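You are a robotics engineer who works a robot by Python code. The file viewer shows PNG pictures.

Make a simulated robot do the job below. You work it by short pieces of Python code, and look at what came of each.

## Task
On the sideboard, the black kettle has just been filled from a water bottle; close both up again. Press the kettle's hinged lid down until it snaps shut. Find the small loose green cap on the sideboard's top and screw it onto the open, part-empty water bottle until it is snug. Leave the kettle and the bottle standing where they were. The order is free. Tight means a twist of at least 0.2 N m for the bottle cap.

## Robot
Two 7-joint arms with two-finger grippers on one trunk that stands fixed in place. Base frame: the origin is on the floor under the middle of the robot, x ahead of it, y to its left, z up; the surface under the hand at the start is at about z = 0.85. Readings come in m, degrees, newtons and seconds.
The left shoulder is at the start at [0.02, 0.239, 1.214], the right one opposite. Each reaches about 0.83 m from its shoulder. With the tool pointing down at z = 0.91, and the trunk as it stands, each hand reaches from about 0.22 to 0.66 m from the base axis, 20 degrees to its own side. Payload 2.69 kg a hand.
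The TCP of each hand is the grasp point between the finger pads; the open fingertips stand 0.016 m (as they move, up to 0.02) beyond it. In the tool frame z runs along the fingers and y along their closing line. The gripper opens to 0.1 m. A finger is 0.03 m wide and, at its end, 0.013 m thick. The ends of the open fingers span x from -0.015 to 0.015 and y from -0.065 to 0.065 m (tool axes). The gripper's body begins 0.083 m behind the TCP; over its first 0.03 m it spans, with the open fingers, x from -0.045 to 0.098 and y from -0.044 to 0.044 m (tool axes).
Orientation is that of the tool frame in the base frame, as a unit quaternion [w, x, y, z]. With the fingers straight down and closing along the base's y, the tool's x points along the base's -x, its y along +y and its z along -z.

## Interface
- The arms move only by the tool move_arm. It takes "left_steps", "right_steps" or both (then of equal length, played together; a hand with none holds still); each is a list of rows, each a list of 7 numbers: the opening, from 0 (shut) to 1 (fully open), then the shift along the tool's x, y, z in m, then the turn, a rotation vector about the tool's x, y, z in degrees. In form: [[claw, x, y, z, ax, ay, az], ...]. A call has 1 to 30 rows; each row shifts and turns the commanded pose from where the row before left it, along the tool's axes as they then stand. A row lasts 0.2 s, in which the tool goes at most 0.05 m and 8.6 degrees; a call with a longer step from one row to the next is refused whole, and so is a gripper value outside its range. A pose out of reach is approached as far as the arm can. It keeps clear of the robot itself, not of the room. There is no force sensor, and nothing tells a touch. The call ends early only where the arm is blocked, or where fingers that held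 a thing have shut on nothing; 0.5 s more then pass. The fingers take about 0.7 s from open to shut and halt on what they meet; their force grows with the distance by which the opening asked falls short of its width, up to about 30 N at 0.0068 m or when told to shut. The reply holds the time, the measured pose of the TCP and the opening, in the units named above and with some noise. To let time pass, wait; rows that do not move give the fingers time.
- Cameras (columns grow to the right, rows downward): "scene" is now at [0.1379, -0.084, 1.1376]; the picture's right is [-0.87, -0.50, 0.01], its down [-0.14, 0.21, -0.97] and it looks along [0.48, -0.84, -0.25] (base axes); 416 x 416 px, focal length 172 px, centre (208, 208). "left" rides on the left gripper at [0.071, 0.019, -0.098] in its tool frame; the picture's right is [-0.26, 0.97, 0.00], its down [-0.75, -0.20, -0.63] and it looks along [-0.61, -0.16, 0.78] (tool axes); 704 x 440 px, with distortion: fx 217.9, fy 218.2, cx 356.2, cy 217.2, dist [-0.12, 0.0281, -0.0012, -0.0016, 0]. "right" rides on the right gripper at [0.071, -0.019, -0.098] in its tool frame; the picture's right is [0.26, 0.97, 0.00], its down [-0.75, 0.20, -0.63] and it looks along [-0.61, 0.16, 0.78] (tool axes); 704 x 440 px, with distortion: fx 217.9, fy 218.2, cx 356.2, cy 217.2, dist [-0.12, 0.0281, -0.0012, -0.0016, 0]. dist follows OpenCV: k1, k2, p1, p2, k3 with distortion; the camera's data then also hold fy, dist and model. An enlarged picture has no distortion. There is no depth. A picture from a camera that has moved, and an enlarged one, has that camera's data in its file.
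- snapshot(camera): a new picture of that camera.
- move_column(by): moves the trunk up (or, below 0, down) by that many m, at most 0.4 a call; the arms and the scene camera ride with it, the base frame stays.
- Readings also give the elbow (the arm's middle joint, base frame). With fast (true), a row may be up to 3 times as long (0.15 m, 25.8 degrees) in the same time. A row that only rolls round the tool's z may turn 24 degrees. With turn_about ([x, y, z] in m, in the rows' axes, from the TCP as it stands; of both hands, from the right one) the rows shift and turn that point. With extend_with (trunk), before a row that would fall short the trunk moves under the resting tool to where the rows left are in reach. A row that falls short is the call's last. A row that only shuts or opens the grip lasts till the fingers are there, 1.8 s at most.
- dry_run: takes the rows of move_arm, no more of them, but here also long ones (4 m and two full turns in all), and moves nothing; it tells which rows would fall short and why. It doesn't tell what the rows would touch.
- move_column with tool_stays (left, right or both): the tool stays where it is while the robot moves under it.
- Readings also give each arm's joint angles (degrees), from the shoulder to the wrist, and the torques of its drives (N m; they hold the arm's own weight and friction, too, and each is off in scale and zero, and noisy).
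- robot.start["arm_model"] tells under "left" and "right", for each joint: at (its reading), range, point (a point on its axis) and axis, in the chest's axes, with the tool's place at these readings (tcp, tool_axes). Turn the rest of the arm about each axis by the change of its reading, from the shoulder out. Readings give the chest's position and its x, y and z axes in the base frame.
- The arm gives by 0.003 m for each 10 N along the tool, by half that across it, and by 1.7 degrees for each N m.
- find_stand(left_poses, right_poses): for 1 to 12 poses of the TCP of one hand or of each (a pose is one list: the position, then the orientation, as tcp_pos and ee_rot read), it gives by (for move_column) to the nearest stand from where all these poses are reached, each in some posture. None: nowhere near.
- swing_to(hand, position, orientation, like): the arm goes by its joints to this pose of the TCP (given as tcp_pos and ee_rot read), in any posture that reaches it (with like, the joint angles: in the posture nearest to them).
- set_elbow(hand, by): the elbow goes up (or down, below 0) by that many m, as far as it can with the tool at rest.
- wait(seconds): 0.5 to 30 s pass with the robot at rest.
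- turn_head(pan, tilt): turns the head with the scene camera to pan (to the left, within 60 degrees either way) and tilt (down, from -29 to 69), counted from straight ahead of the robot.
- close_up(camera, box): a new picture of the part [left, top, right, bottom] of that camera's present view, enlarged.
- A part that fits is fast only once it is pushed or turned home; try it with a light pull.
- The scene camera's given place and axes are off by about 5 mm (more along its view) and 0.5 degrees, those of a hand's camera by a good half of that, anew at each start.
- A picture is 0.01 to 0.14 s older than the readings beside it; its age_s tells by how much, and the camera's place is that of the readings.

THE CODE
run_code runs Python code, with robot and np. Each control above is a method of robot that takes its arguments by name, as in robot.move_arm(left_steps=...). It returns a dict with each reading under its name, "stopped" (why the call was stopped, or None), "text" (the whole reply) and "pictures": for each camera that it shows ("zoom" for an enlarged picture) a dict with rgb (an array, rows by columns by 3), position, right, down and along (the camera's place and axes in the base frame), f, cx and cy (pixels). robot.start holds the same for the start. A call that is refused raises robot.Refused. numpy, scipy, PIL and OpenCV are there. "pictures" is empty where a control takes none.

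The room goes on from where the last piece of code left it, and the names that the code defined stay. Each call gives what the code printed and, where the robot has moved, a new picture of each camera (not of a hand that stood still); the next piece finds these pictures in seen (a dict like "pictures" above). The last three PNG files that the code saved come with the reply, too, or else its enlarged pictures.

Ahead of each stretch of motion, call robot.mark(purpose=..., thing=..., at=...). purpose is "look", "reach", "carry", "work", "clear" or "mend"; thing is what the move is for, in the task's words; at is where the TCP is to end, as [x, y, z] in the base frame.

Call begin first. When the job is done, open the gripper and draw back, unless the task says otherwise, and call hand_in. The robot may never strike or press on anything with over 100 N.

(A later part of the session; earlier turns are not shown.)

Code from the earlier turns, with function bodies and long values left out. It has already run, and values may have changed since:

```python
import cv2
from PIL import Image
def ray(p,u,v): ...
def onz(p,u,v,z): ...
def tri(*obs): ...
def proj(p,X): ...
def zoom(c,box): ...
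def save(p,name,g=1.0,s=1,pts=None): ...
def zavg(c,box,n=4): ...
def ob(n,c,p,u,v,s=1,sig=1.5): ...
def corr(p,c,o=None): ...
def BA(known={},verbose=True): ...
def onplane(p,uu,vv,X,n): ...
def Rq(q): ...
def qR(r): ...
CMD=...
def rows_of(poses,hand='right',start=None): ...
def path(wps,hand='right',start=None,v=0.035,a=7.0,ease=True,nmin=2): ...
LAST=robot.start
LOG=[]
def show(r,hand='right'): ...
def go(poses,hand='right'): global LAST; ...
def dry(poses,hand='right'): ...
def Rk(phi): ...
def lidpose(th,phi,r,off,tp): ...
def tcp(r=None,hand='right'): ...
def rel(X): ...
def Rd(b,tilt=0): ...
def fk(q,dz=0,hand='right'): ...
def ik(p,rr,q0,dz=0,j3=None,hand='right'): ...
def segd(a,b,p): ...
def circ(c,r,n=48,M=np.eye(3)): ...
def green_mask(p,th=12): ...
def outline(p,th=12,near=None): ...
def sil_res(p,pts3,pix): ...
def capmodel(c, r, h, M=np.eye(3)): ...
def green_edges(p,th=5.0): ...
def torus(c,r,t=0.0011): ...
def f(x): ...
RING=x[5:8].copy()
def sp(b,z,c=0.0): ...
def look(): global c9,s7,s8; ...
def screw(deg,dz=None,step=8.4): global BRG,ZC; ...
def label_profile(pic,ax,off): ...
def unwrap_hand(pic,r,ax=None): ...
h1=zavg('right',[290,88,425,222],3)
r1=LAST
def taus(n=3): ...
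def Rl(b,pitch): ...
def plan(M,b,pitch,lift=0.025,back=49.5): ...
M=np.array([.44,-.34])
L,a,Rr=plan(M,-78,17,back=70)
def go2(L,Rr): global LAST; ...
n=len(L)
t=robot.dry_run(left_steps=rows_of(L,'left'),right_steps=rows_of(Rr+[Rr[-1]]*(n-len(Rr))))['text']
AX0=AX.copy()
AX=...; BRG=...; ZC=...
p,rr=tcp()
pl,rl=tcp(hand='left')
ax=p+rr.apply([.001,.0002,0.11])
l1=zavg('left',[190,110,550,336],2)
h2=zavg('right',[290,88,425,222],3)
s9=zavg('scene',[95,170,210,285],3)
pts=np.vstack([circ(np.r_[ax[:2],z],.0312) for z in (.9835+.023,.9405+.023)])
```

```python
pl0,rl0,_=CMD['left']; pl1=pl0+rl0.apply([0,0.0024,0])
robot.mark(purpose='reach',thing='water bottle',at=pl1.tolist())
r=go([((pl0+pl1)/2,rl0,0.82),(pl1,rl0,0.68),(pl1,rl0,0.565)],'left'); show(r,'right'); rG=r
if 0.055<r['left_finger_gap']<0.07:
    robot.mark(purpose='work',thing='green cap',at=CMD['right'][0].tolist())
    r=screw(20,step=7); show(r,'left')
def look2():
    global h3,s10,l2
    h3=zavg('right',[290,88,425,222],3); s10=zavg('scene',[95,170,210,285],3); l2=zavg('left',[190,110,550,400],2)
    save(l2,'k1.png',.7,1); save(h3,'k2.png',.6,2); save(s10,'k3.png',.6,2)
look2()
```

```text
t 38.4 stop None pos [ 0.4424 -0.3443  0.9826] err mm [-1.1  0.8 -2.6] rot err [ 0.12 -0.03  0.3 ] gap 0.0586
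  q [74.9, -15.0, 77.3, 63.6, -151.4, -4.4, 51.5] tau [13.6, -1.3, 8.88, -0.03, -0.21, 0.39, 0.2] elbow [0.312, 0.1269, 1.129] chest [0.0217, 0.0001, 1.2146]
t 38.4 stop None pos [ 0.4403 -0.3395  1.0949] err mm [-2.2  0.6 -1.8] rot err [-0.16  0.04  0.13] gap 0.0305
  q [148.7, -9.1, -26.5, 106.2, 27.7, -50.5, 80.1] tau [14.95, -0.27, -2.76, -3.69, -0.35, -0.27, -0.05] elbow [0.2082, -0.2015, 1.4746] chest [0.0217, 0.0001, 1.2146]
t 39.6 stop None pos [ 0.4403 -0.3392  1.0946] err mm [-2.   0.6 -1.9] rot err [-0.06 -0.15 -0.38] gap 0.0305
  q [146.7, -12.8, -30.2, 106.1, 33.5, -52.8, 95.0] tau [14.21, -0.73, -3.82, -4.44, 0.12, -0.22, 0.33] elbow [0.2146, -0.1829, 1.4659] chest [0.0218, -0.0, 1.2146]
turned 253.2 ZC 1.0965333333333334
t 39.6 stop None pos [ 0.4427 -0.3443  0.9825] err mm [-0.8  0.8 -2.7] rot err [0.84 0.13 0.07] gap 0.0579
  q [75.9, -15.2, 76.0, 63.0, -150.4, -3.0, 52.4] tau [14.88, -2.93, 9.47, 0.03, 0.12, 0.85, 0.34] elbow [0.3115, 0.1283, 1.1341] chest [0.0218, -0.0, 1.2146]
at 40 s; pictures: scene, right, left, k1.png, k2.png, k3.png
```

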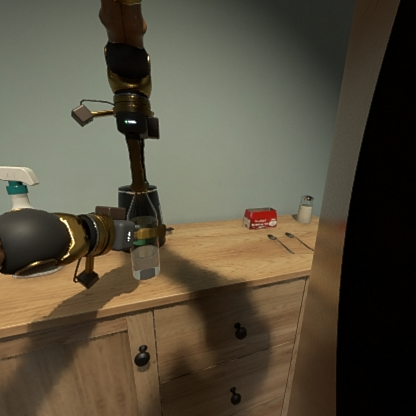

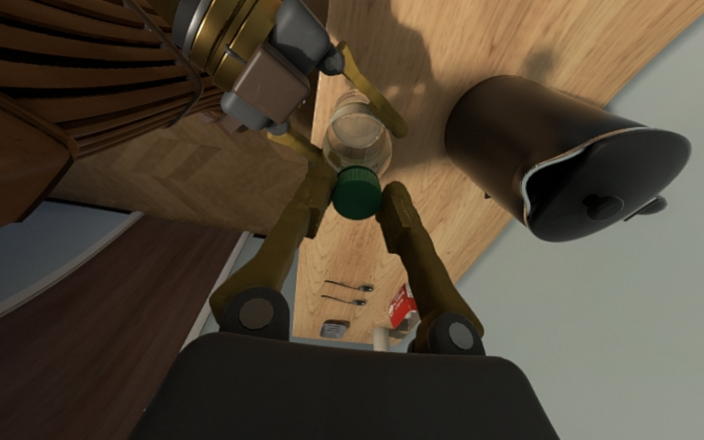

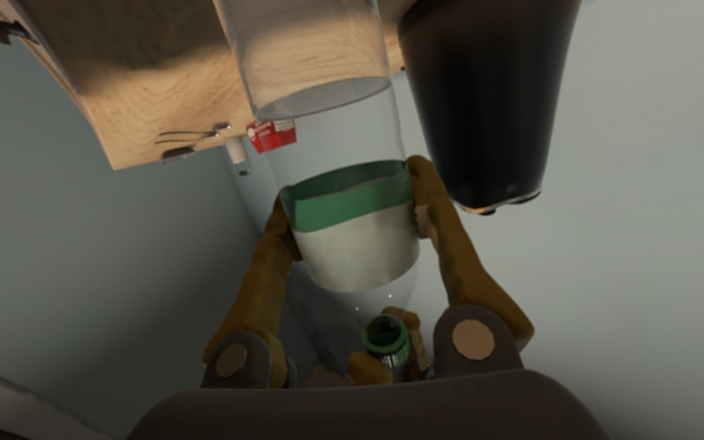

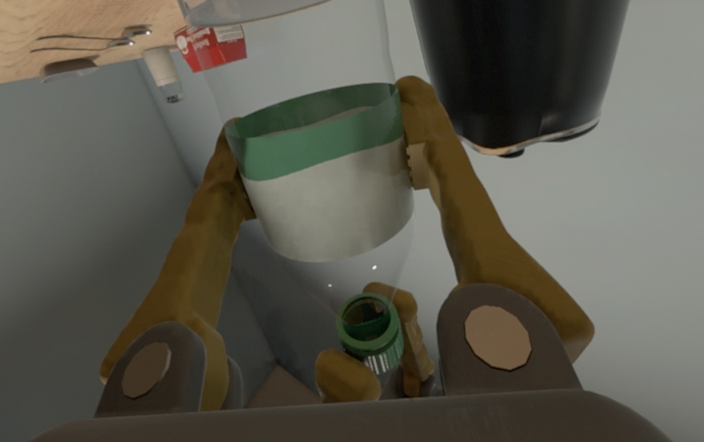

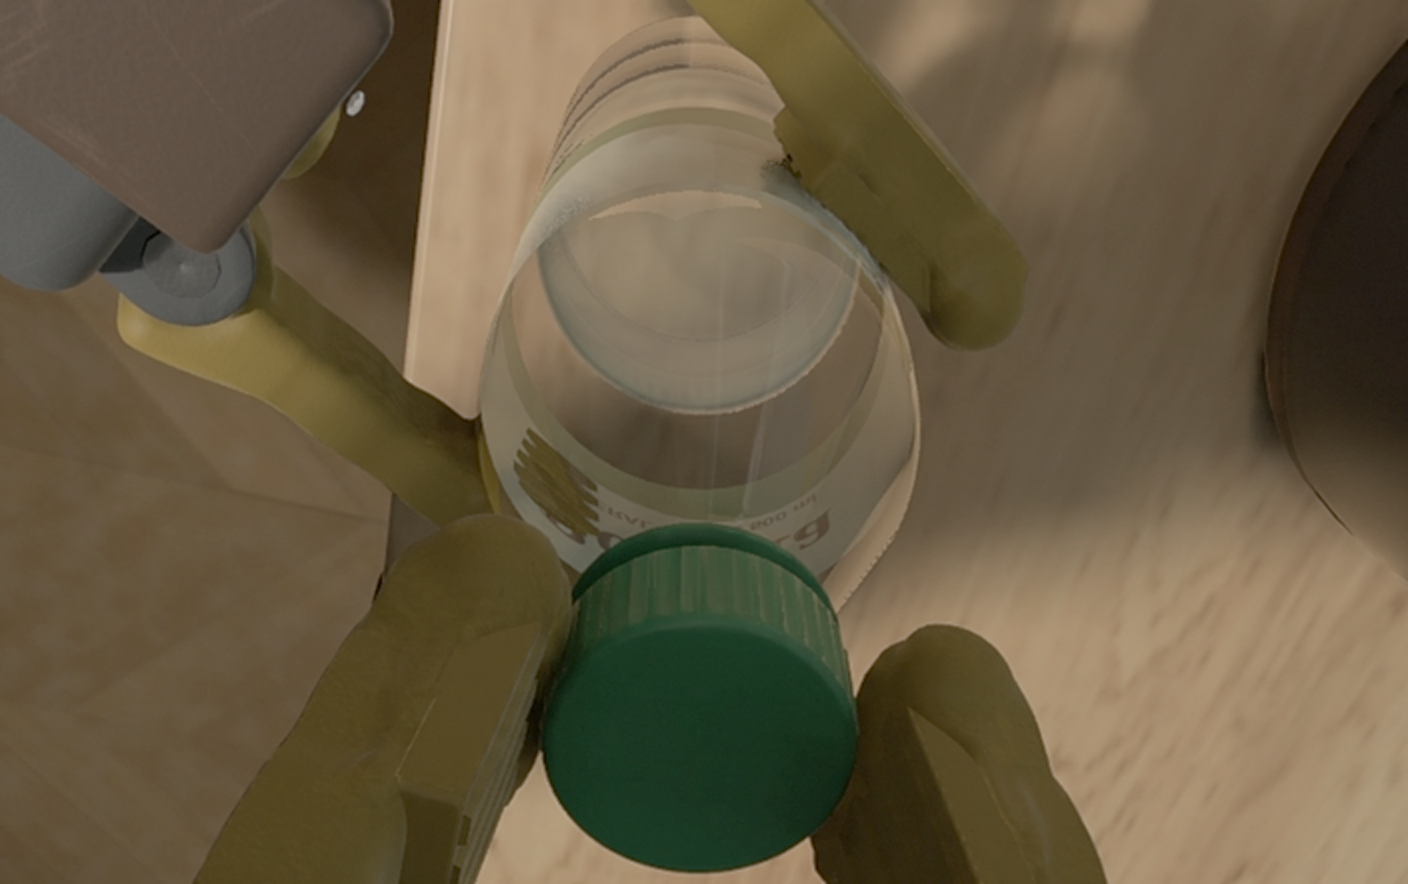

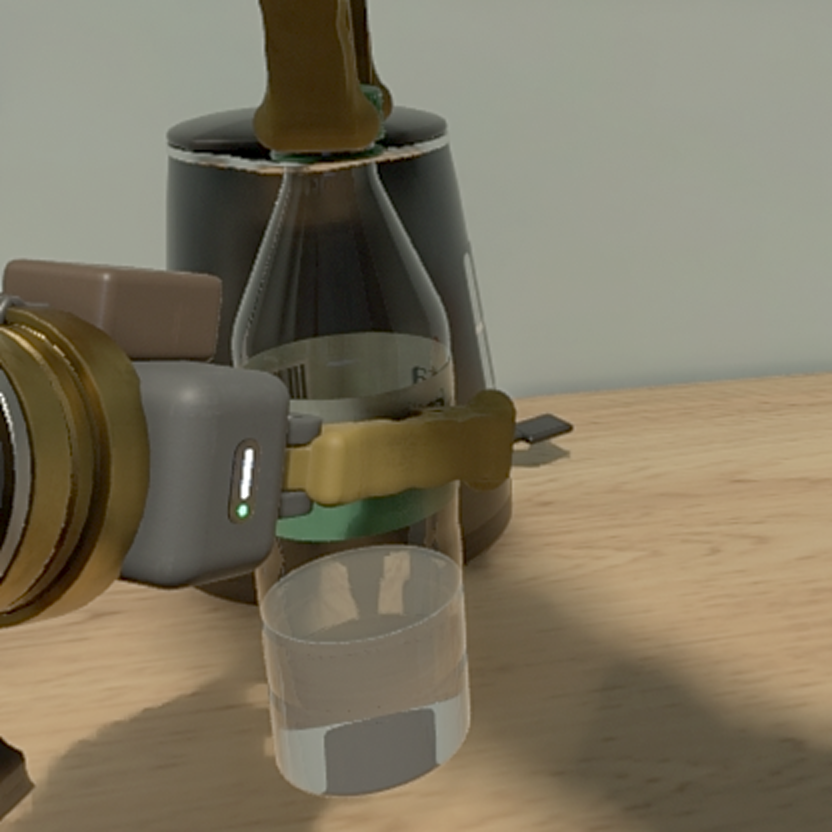

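```python
def unwrap_tool(pic):
    # label unrolled in the right tool's frame (camera rides with it)
    q=dict(pic)
    for k in ('position','right','down','along'): q[k]=h1[k]
    return unwrap_hand(q,r1)
h3a=h3
pl1,rl0,_=CMD['left']
Rr=[sp(BRG,ZC),sp(BRG,ZC)]+[sp(BRG-3*i,ZC) for i in (1,2,3)]
r=go2([(pl1,rl0,0.52)]*5,Rr); BRG-=9
T2=taus(2)
look2()
U=np.vstack([unwrap_tool(h)[:,400:1000] for h in (h2,h3a,h3)])
Image.fromarray(cv2.resize((255*(U/255.)**.6).astype(np.uint8),None,fx=2,fy=1.5)).save('k1.png')
```

```text
t 41.9 stop None pos [ 0.4424 -0.3444  0.9823] err mm [-1.1  0.7 -2.9] rot err [1.24 0.06 0.19] gap 0.0563
  q [75.9, -15.3, 75.7, 62.8, -150.3, -2.5, 52.4] tau [13.84, -1.94, 9.39, -0.16, 0.06, 0.53, 0.33] elbow [0.3138, 0.1268, 1.1352] chest [0.0218, 0.0001, 1.215]
t 41.9 stop None pos [ 0.4399 -0.3394  1.0943] err mm [-2.3  0.3 -2.2] rot err [-0.04 -0.25 -0.17] gap 0.0305
  q [146.7, -12.4, -29.9, 106.0, 32.9, -52.7, 104.6] tau [14.6, -0.5, -3.78, -4.72, 0.14, 0.0, 0.41] elbow [0.2135, -0.1848, 1.4657] chest [0.0218, 0.0001, 1.215]
[0.37 0.39] [14.765 -0.03  -3.605 -4.49   0.165  0.03   0.38 ]
at 43 s; pictures: scene, right, k2.png, k3.png, k1.png
```

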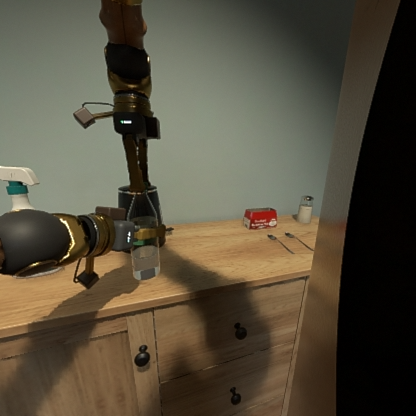

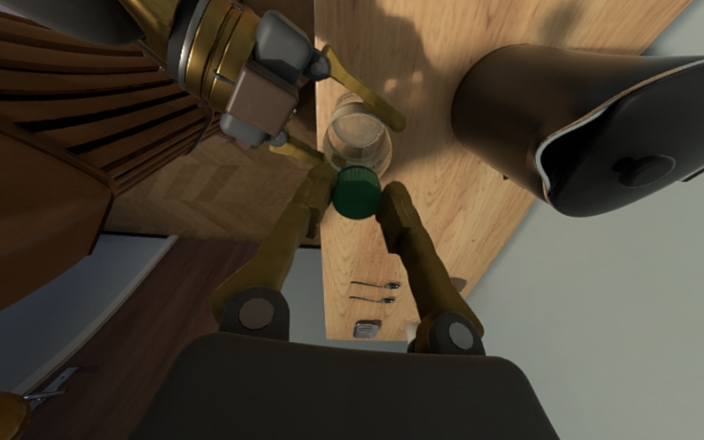

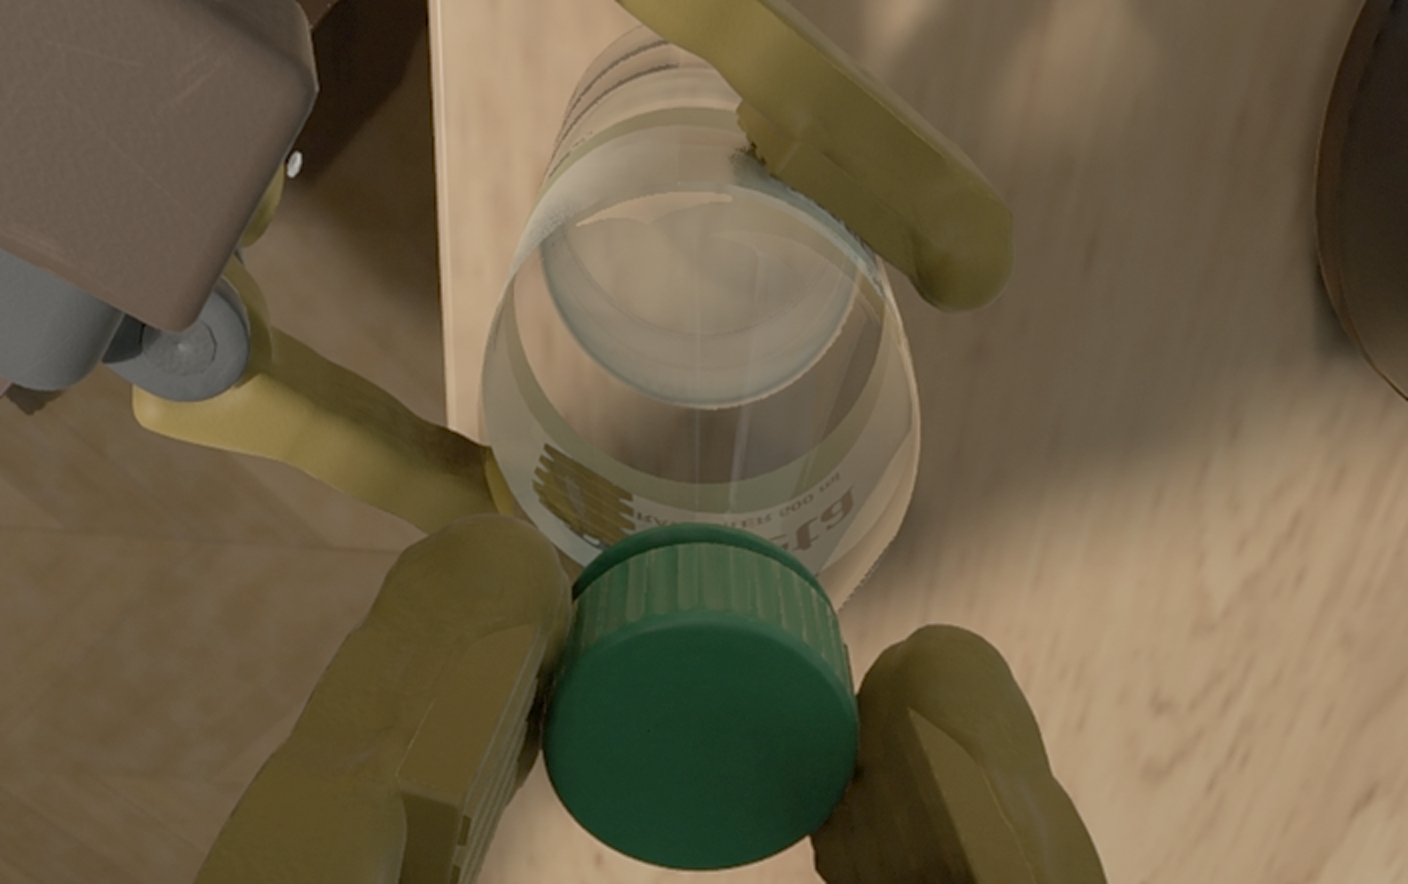

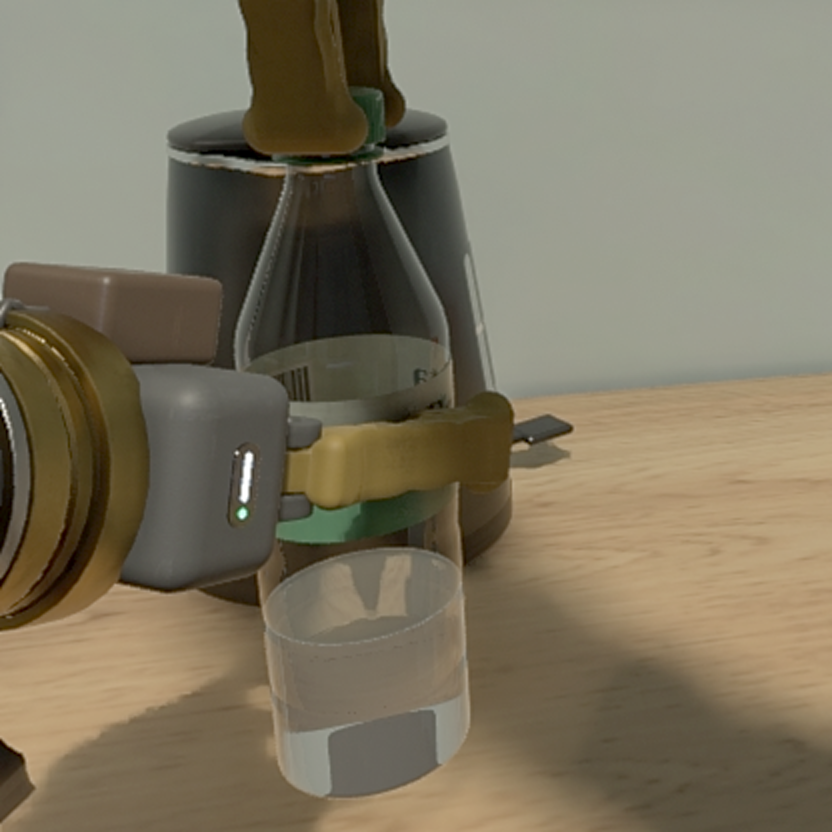

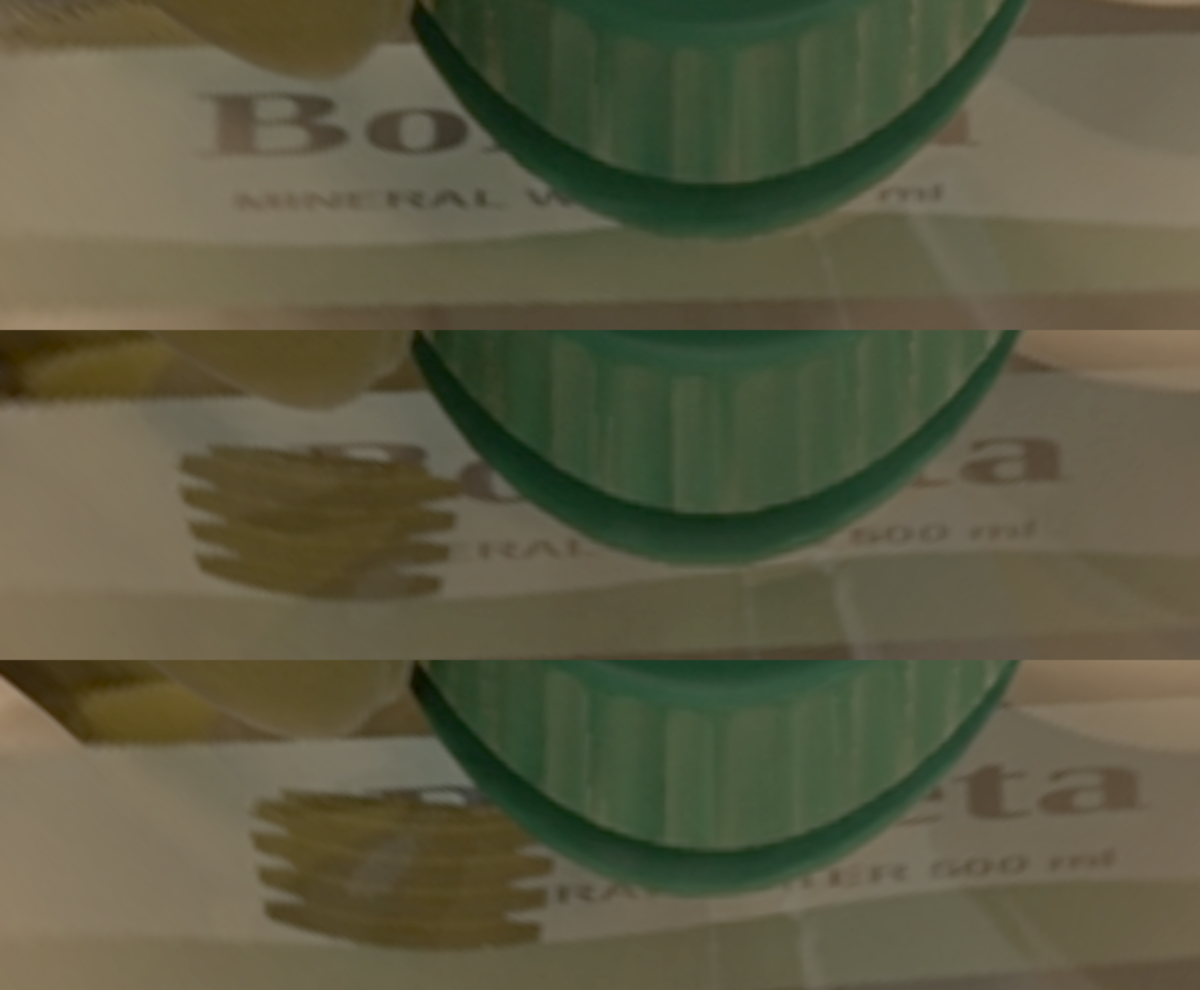

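```python
pl1,rl0,_=CMD['left']; zl=rl0.apply([0,0,1])
Lo=[(pl1,rl0,0.75),(pl1,rl0,0.95)]
Lb=path([(pl1-zl*0.07,rl0,1.0),(pl1-zl*0.14+[0,0,0.04],rl0,1.0)],'left',start=Lo[-1],v=0.024)
AX=AX0.copy(); BRG-=13
Rb=path([sp(BRG,1.084)],v=0.03)+[sp(BRG,1.0775),sp(BRG,1.0732),sp(BRG,1.0711)]
Lall=Lo+Lb; Rall=[CMD['right']]*5+Rb; n=len(Rall)
t=robot.dry_run(left_steps=rows_of(Lall+[Lall[-1]]*(n-len(Lall)),'left'),right_steps=rows_of(Rall))['text']; print(t,n,[round(float((x[0]-pl1)@zl),3) for x in Lall])
if t.startswith('every'):
    robot.mark(purpose='carry',thing='water bottle',at=Rb[-1][0].tolist())
    r=go2(Lall,Rall); look()
```

```text
every row is in reach 20 [0.0, 0.0, -0.011, -0.033, -0.054, -0.073, -0.093, -0.112, -0.131, -0.145, -0.152]
t 48.5 stop None pos [ 0.4149 -0.2135  1.0664] err mm [-0.8  0.7  0.2] rot err [ 0.04 -0.12  0.05] gap 0.0989
  q [77.4, 12.0, 88.6, 103.2, -143.2, -20.7, 41.3] tau [13.43, -1.24, 10.17, 1.05, -0.57, 0.82, 0.14] elbow [0.332, 0.2771, 1.1424] chest [0.0215, 0.0004, 1.2145]
t 48.5 stop None pos [ 0.2774 -0.6095  1.0717] err mm [-2.7  1.7  0.6] rot err [0.11 0.02 0.18] gap 0.0305
  q [149.9, 21.6, -58.9, 99.8, 22.0, -48.5, 84.3] tau [9.63, -8.55, -1.67, -4.15, -0.09, 0.01, -0.05] elbow [0.1788, -0.3822, 1.4558] chest [0.0215, 0.0004, 1.2145]
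at 49 s; pictures: scene, right, left, k1.png, k2.png, k3.png
```

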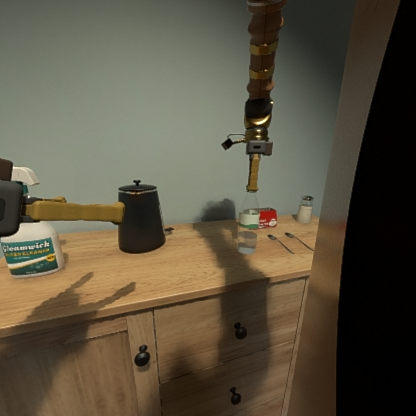

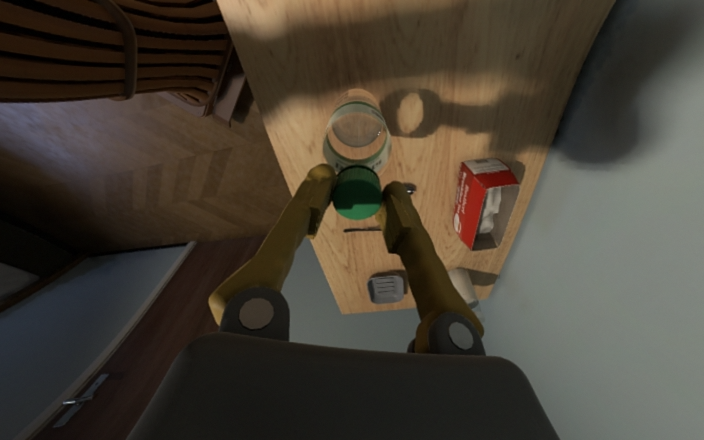

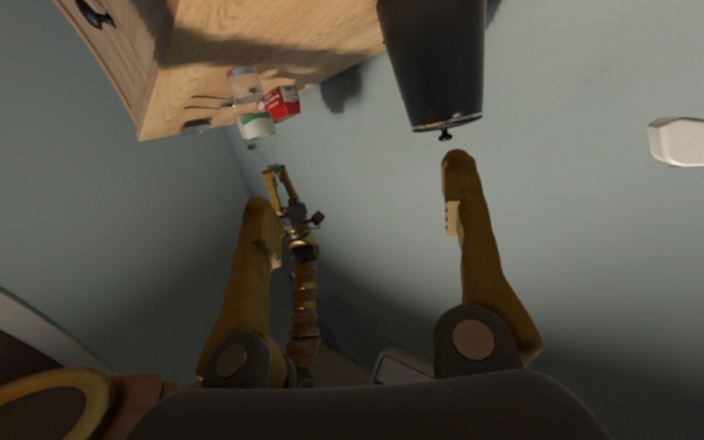

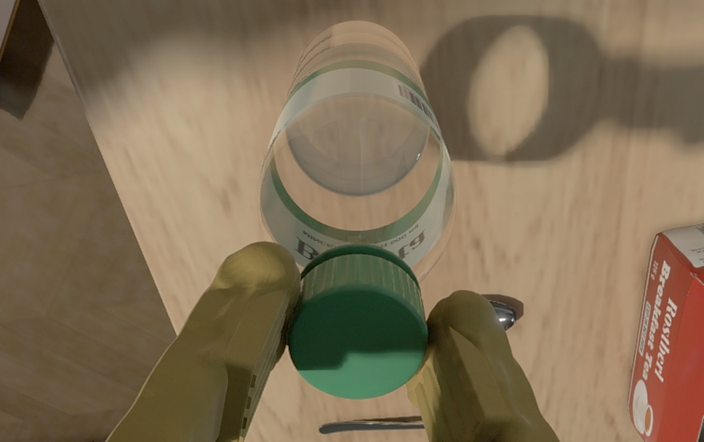

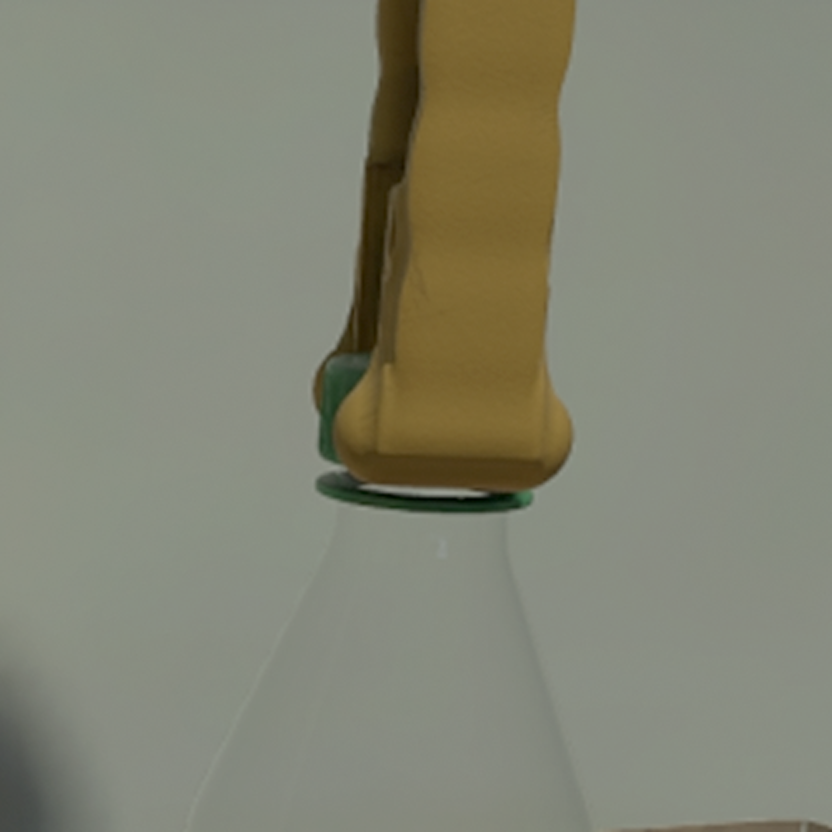

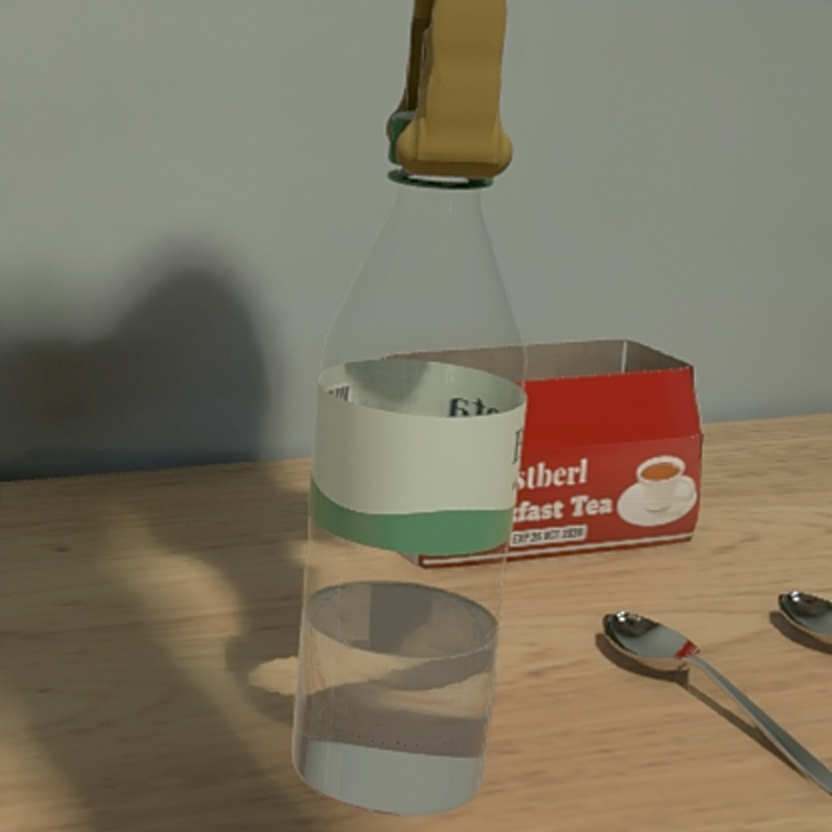

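```python
p0,r0,_=CMD['right']
robot.mark(purpose='clear',thing='water bottle',at=(p0+[0.01,0.02,0.11]).tolist())
pp=[(p0,r0,0.36),(p0+[0,0,.001],r0,0.55)]
pp+=path([(p0+[0,0,0.04],r0,0.9),(p0+[0.01,0.02,0.11],r0,1.0)],start=pp[-1],v=0.022)
r=go(pp)
f1=zavg('scene',[231,168,271,208],3); f2=zavg('scene',[208,174,290,256],3); f3=zavg('scene',[103,165,193,255],3)
save(f1,'k1.png',.7,2);save(f2,'k2.png',.7,2);save(f3,'k3.png',.5,2)
```

```text
t 51.5 stop None pos [ 0.2872 -0.5896  1.1809] err mm [-2.9  1.6 -0.2] rot err [-0.23 -0.04  0.18] gap 0.0987
  q [155.7, 11.2, -63.2, 95.5, 19.7, -64.2, 88.2] tau [10.13, -8.47, -2.48, -5.93, -0.14, -0.07, -0.03] elbow [0.1596, -0.329, 1.4937] chest [0.0215, 0.0001, 1.2145]
at 52 s; pictures: scene, right, k1.png, k2.png, k3.png
```

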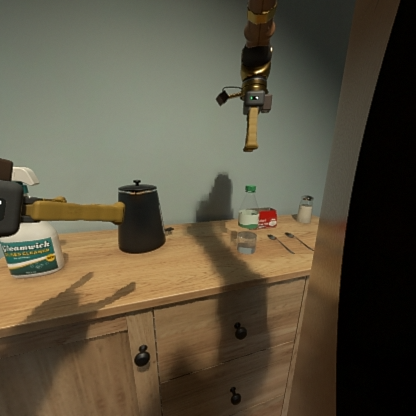

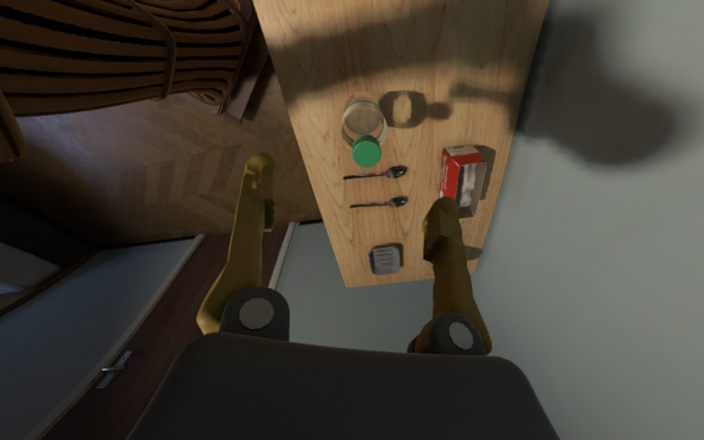

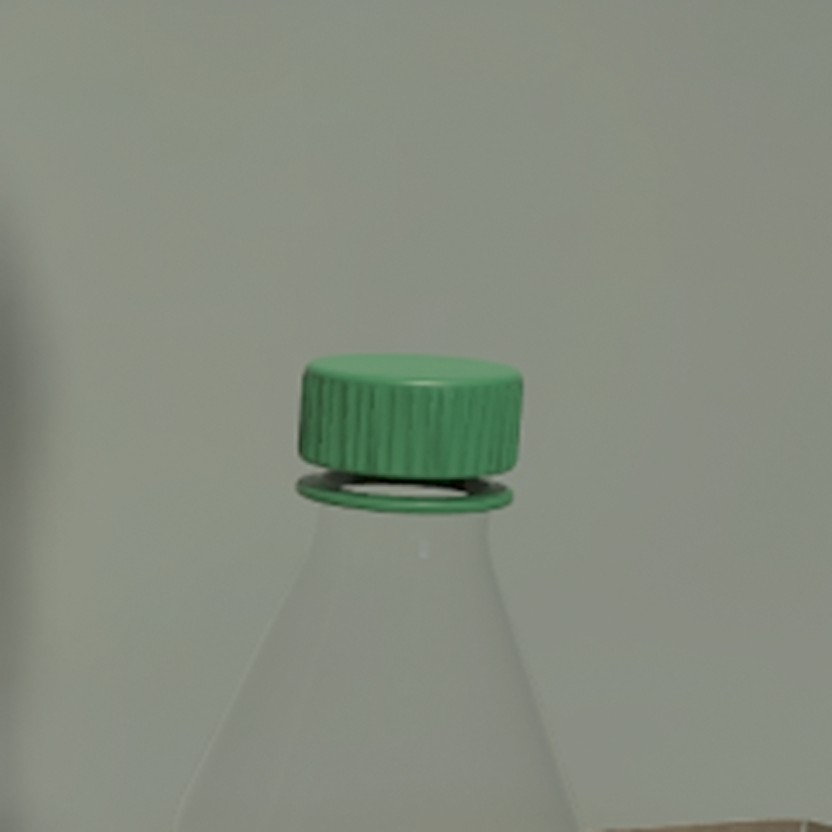

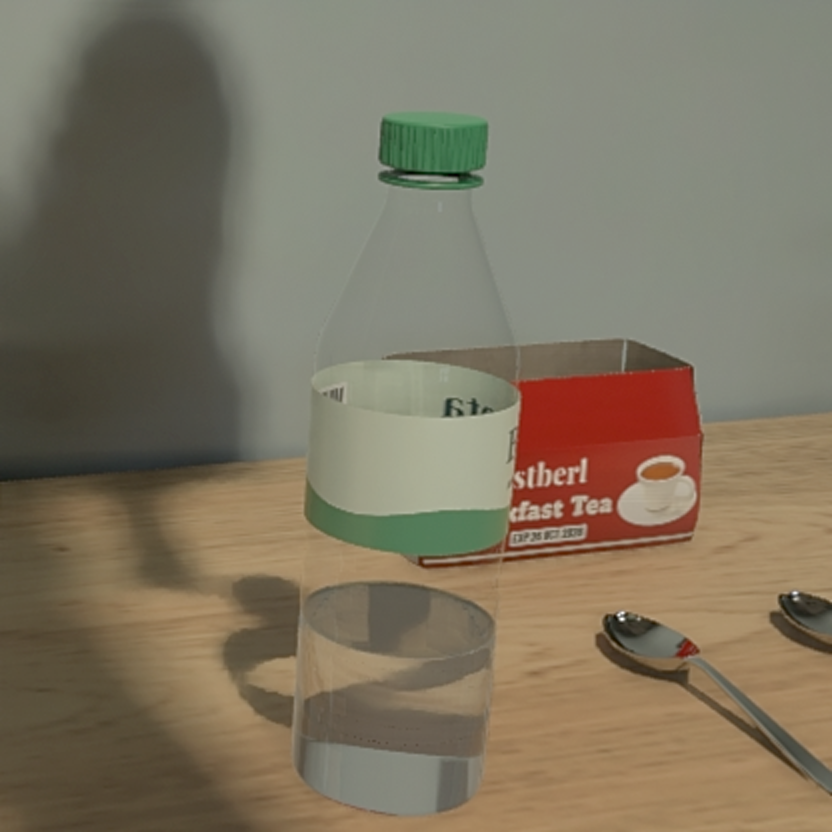

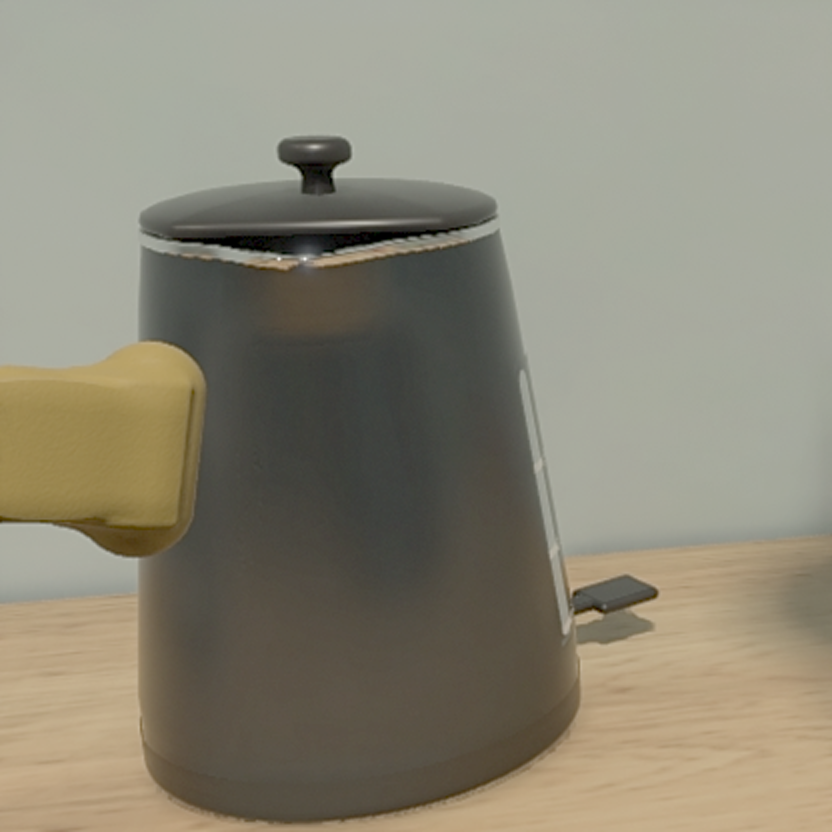

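```python
f4=zavg('left',[400,95,496,155],4); save(f4,'k1.png',.5,2)
```

```text
at 52 s; pictures: k1.png
```

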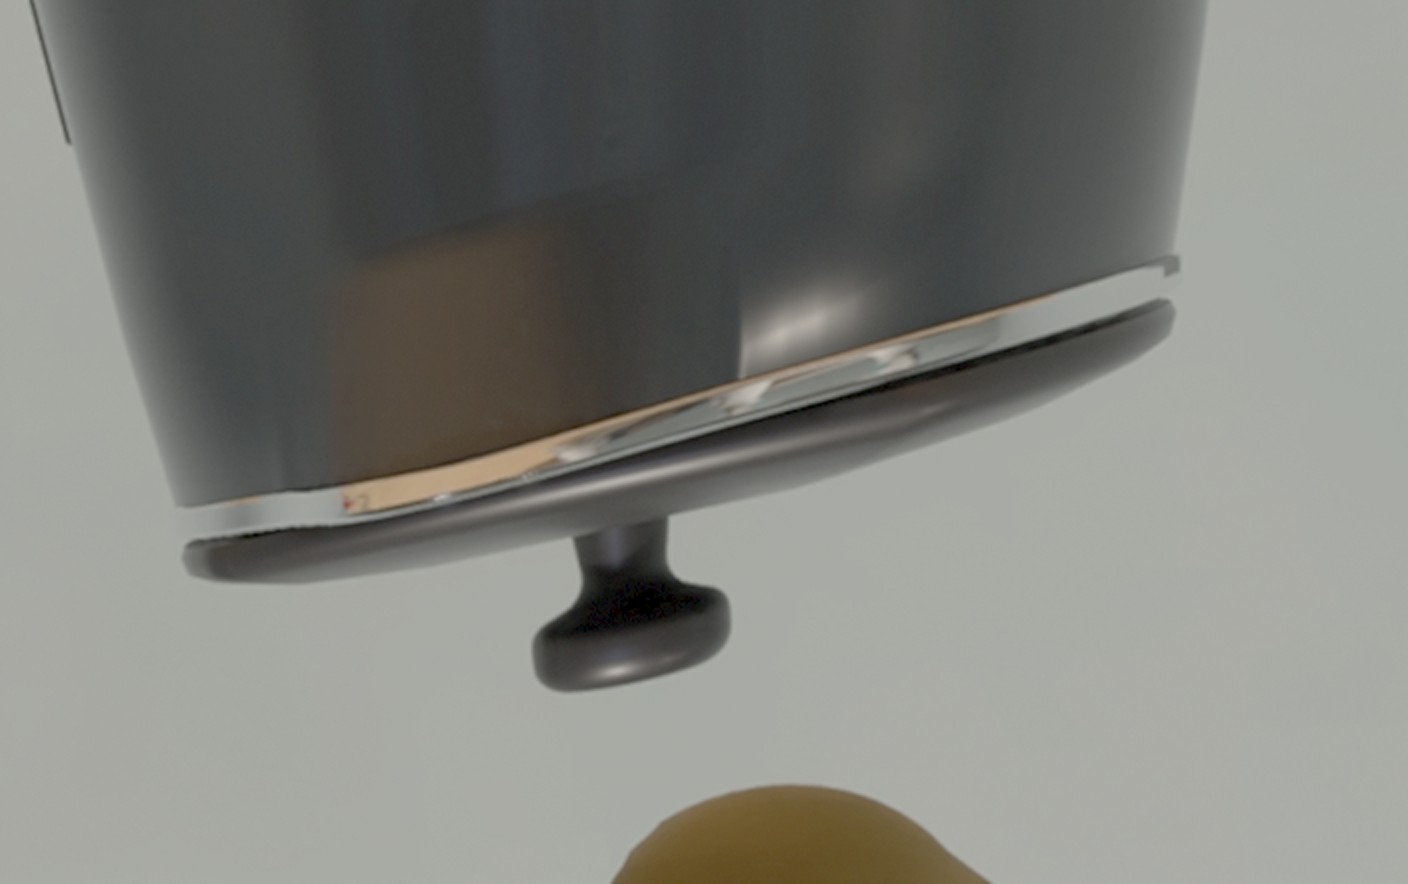

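Request:
hand_in()

```text
Handed in.
```

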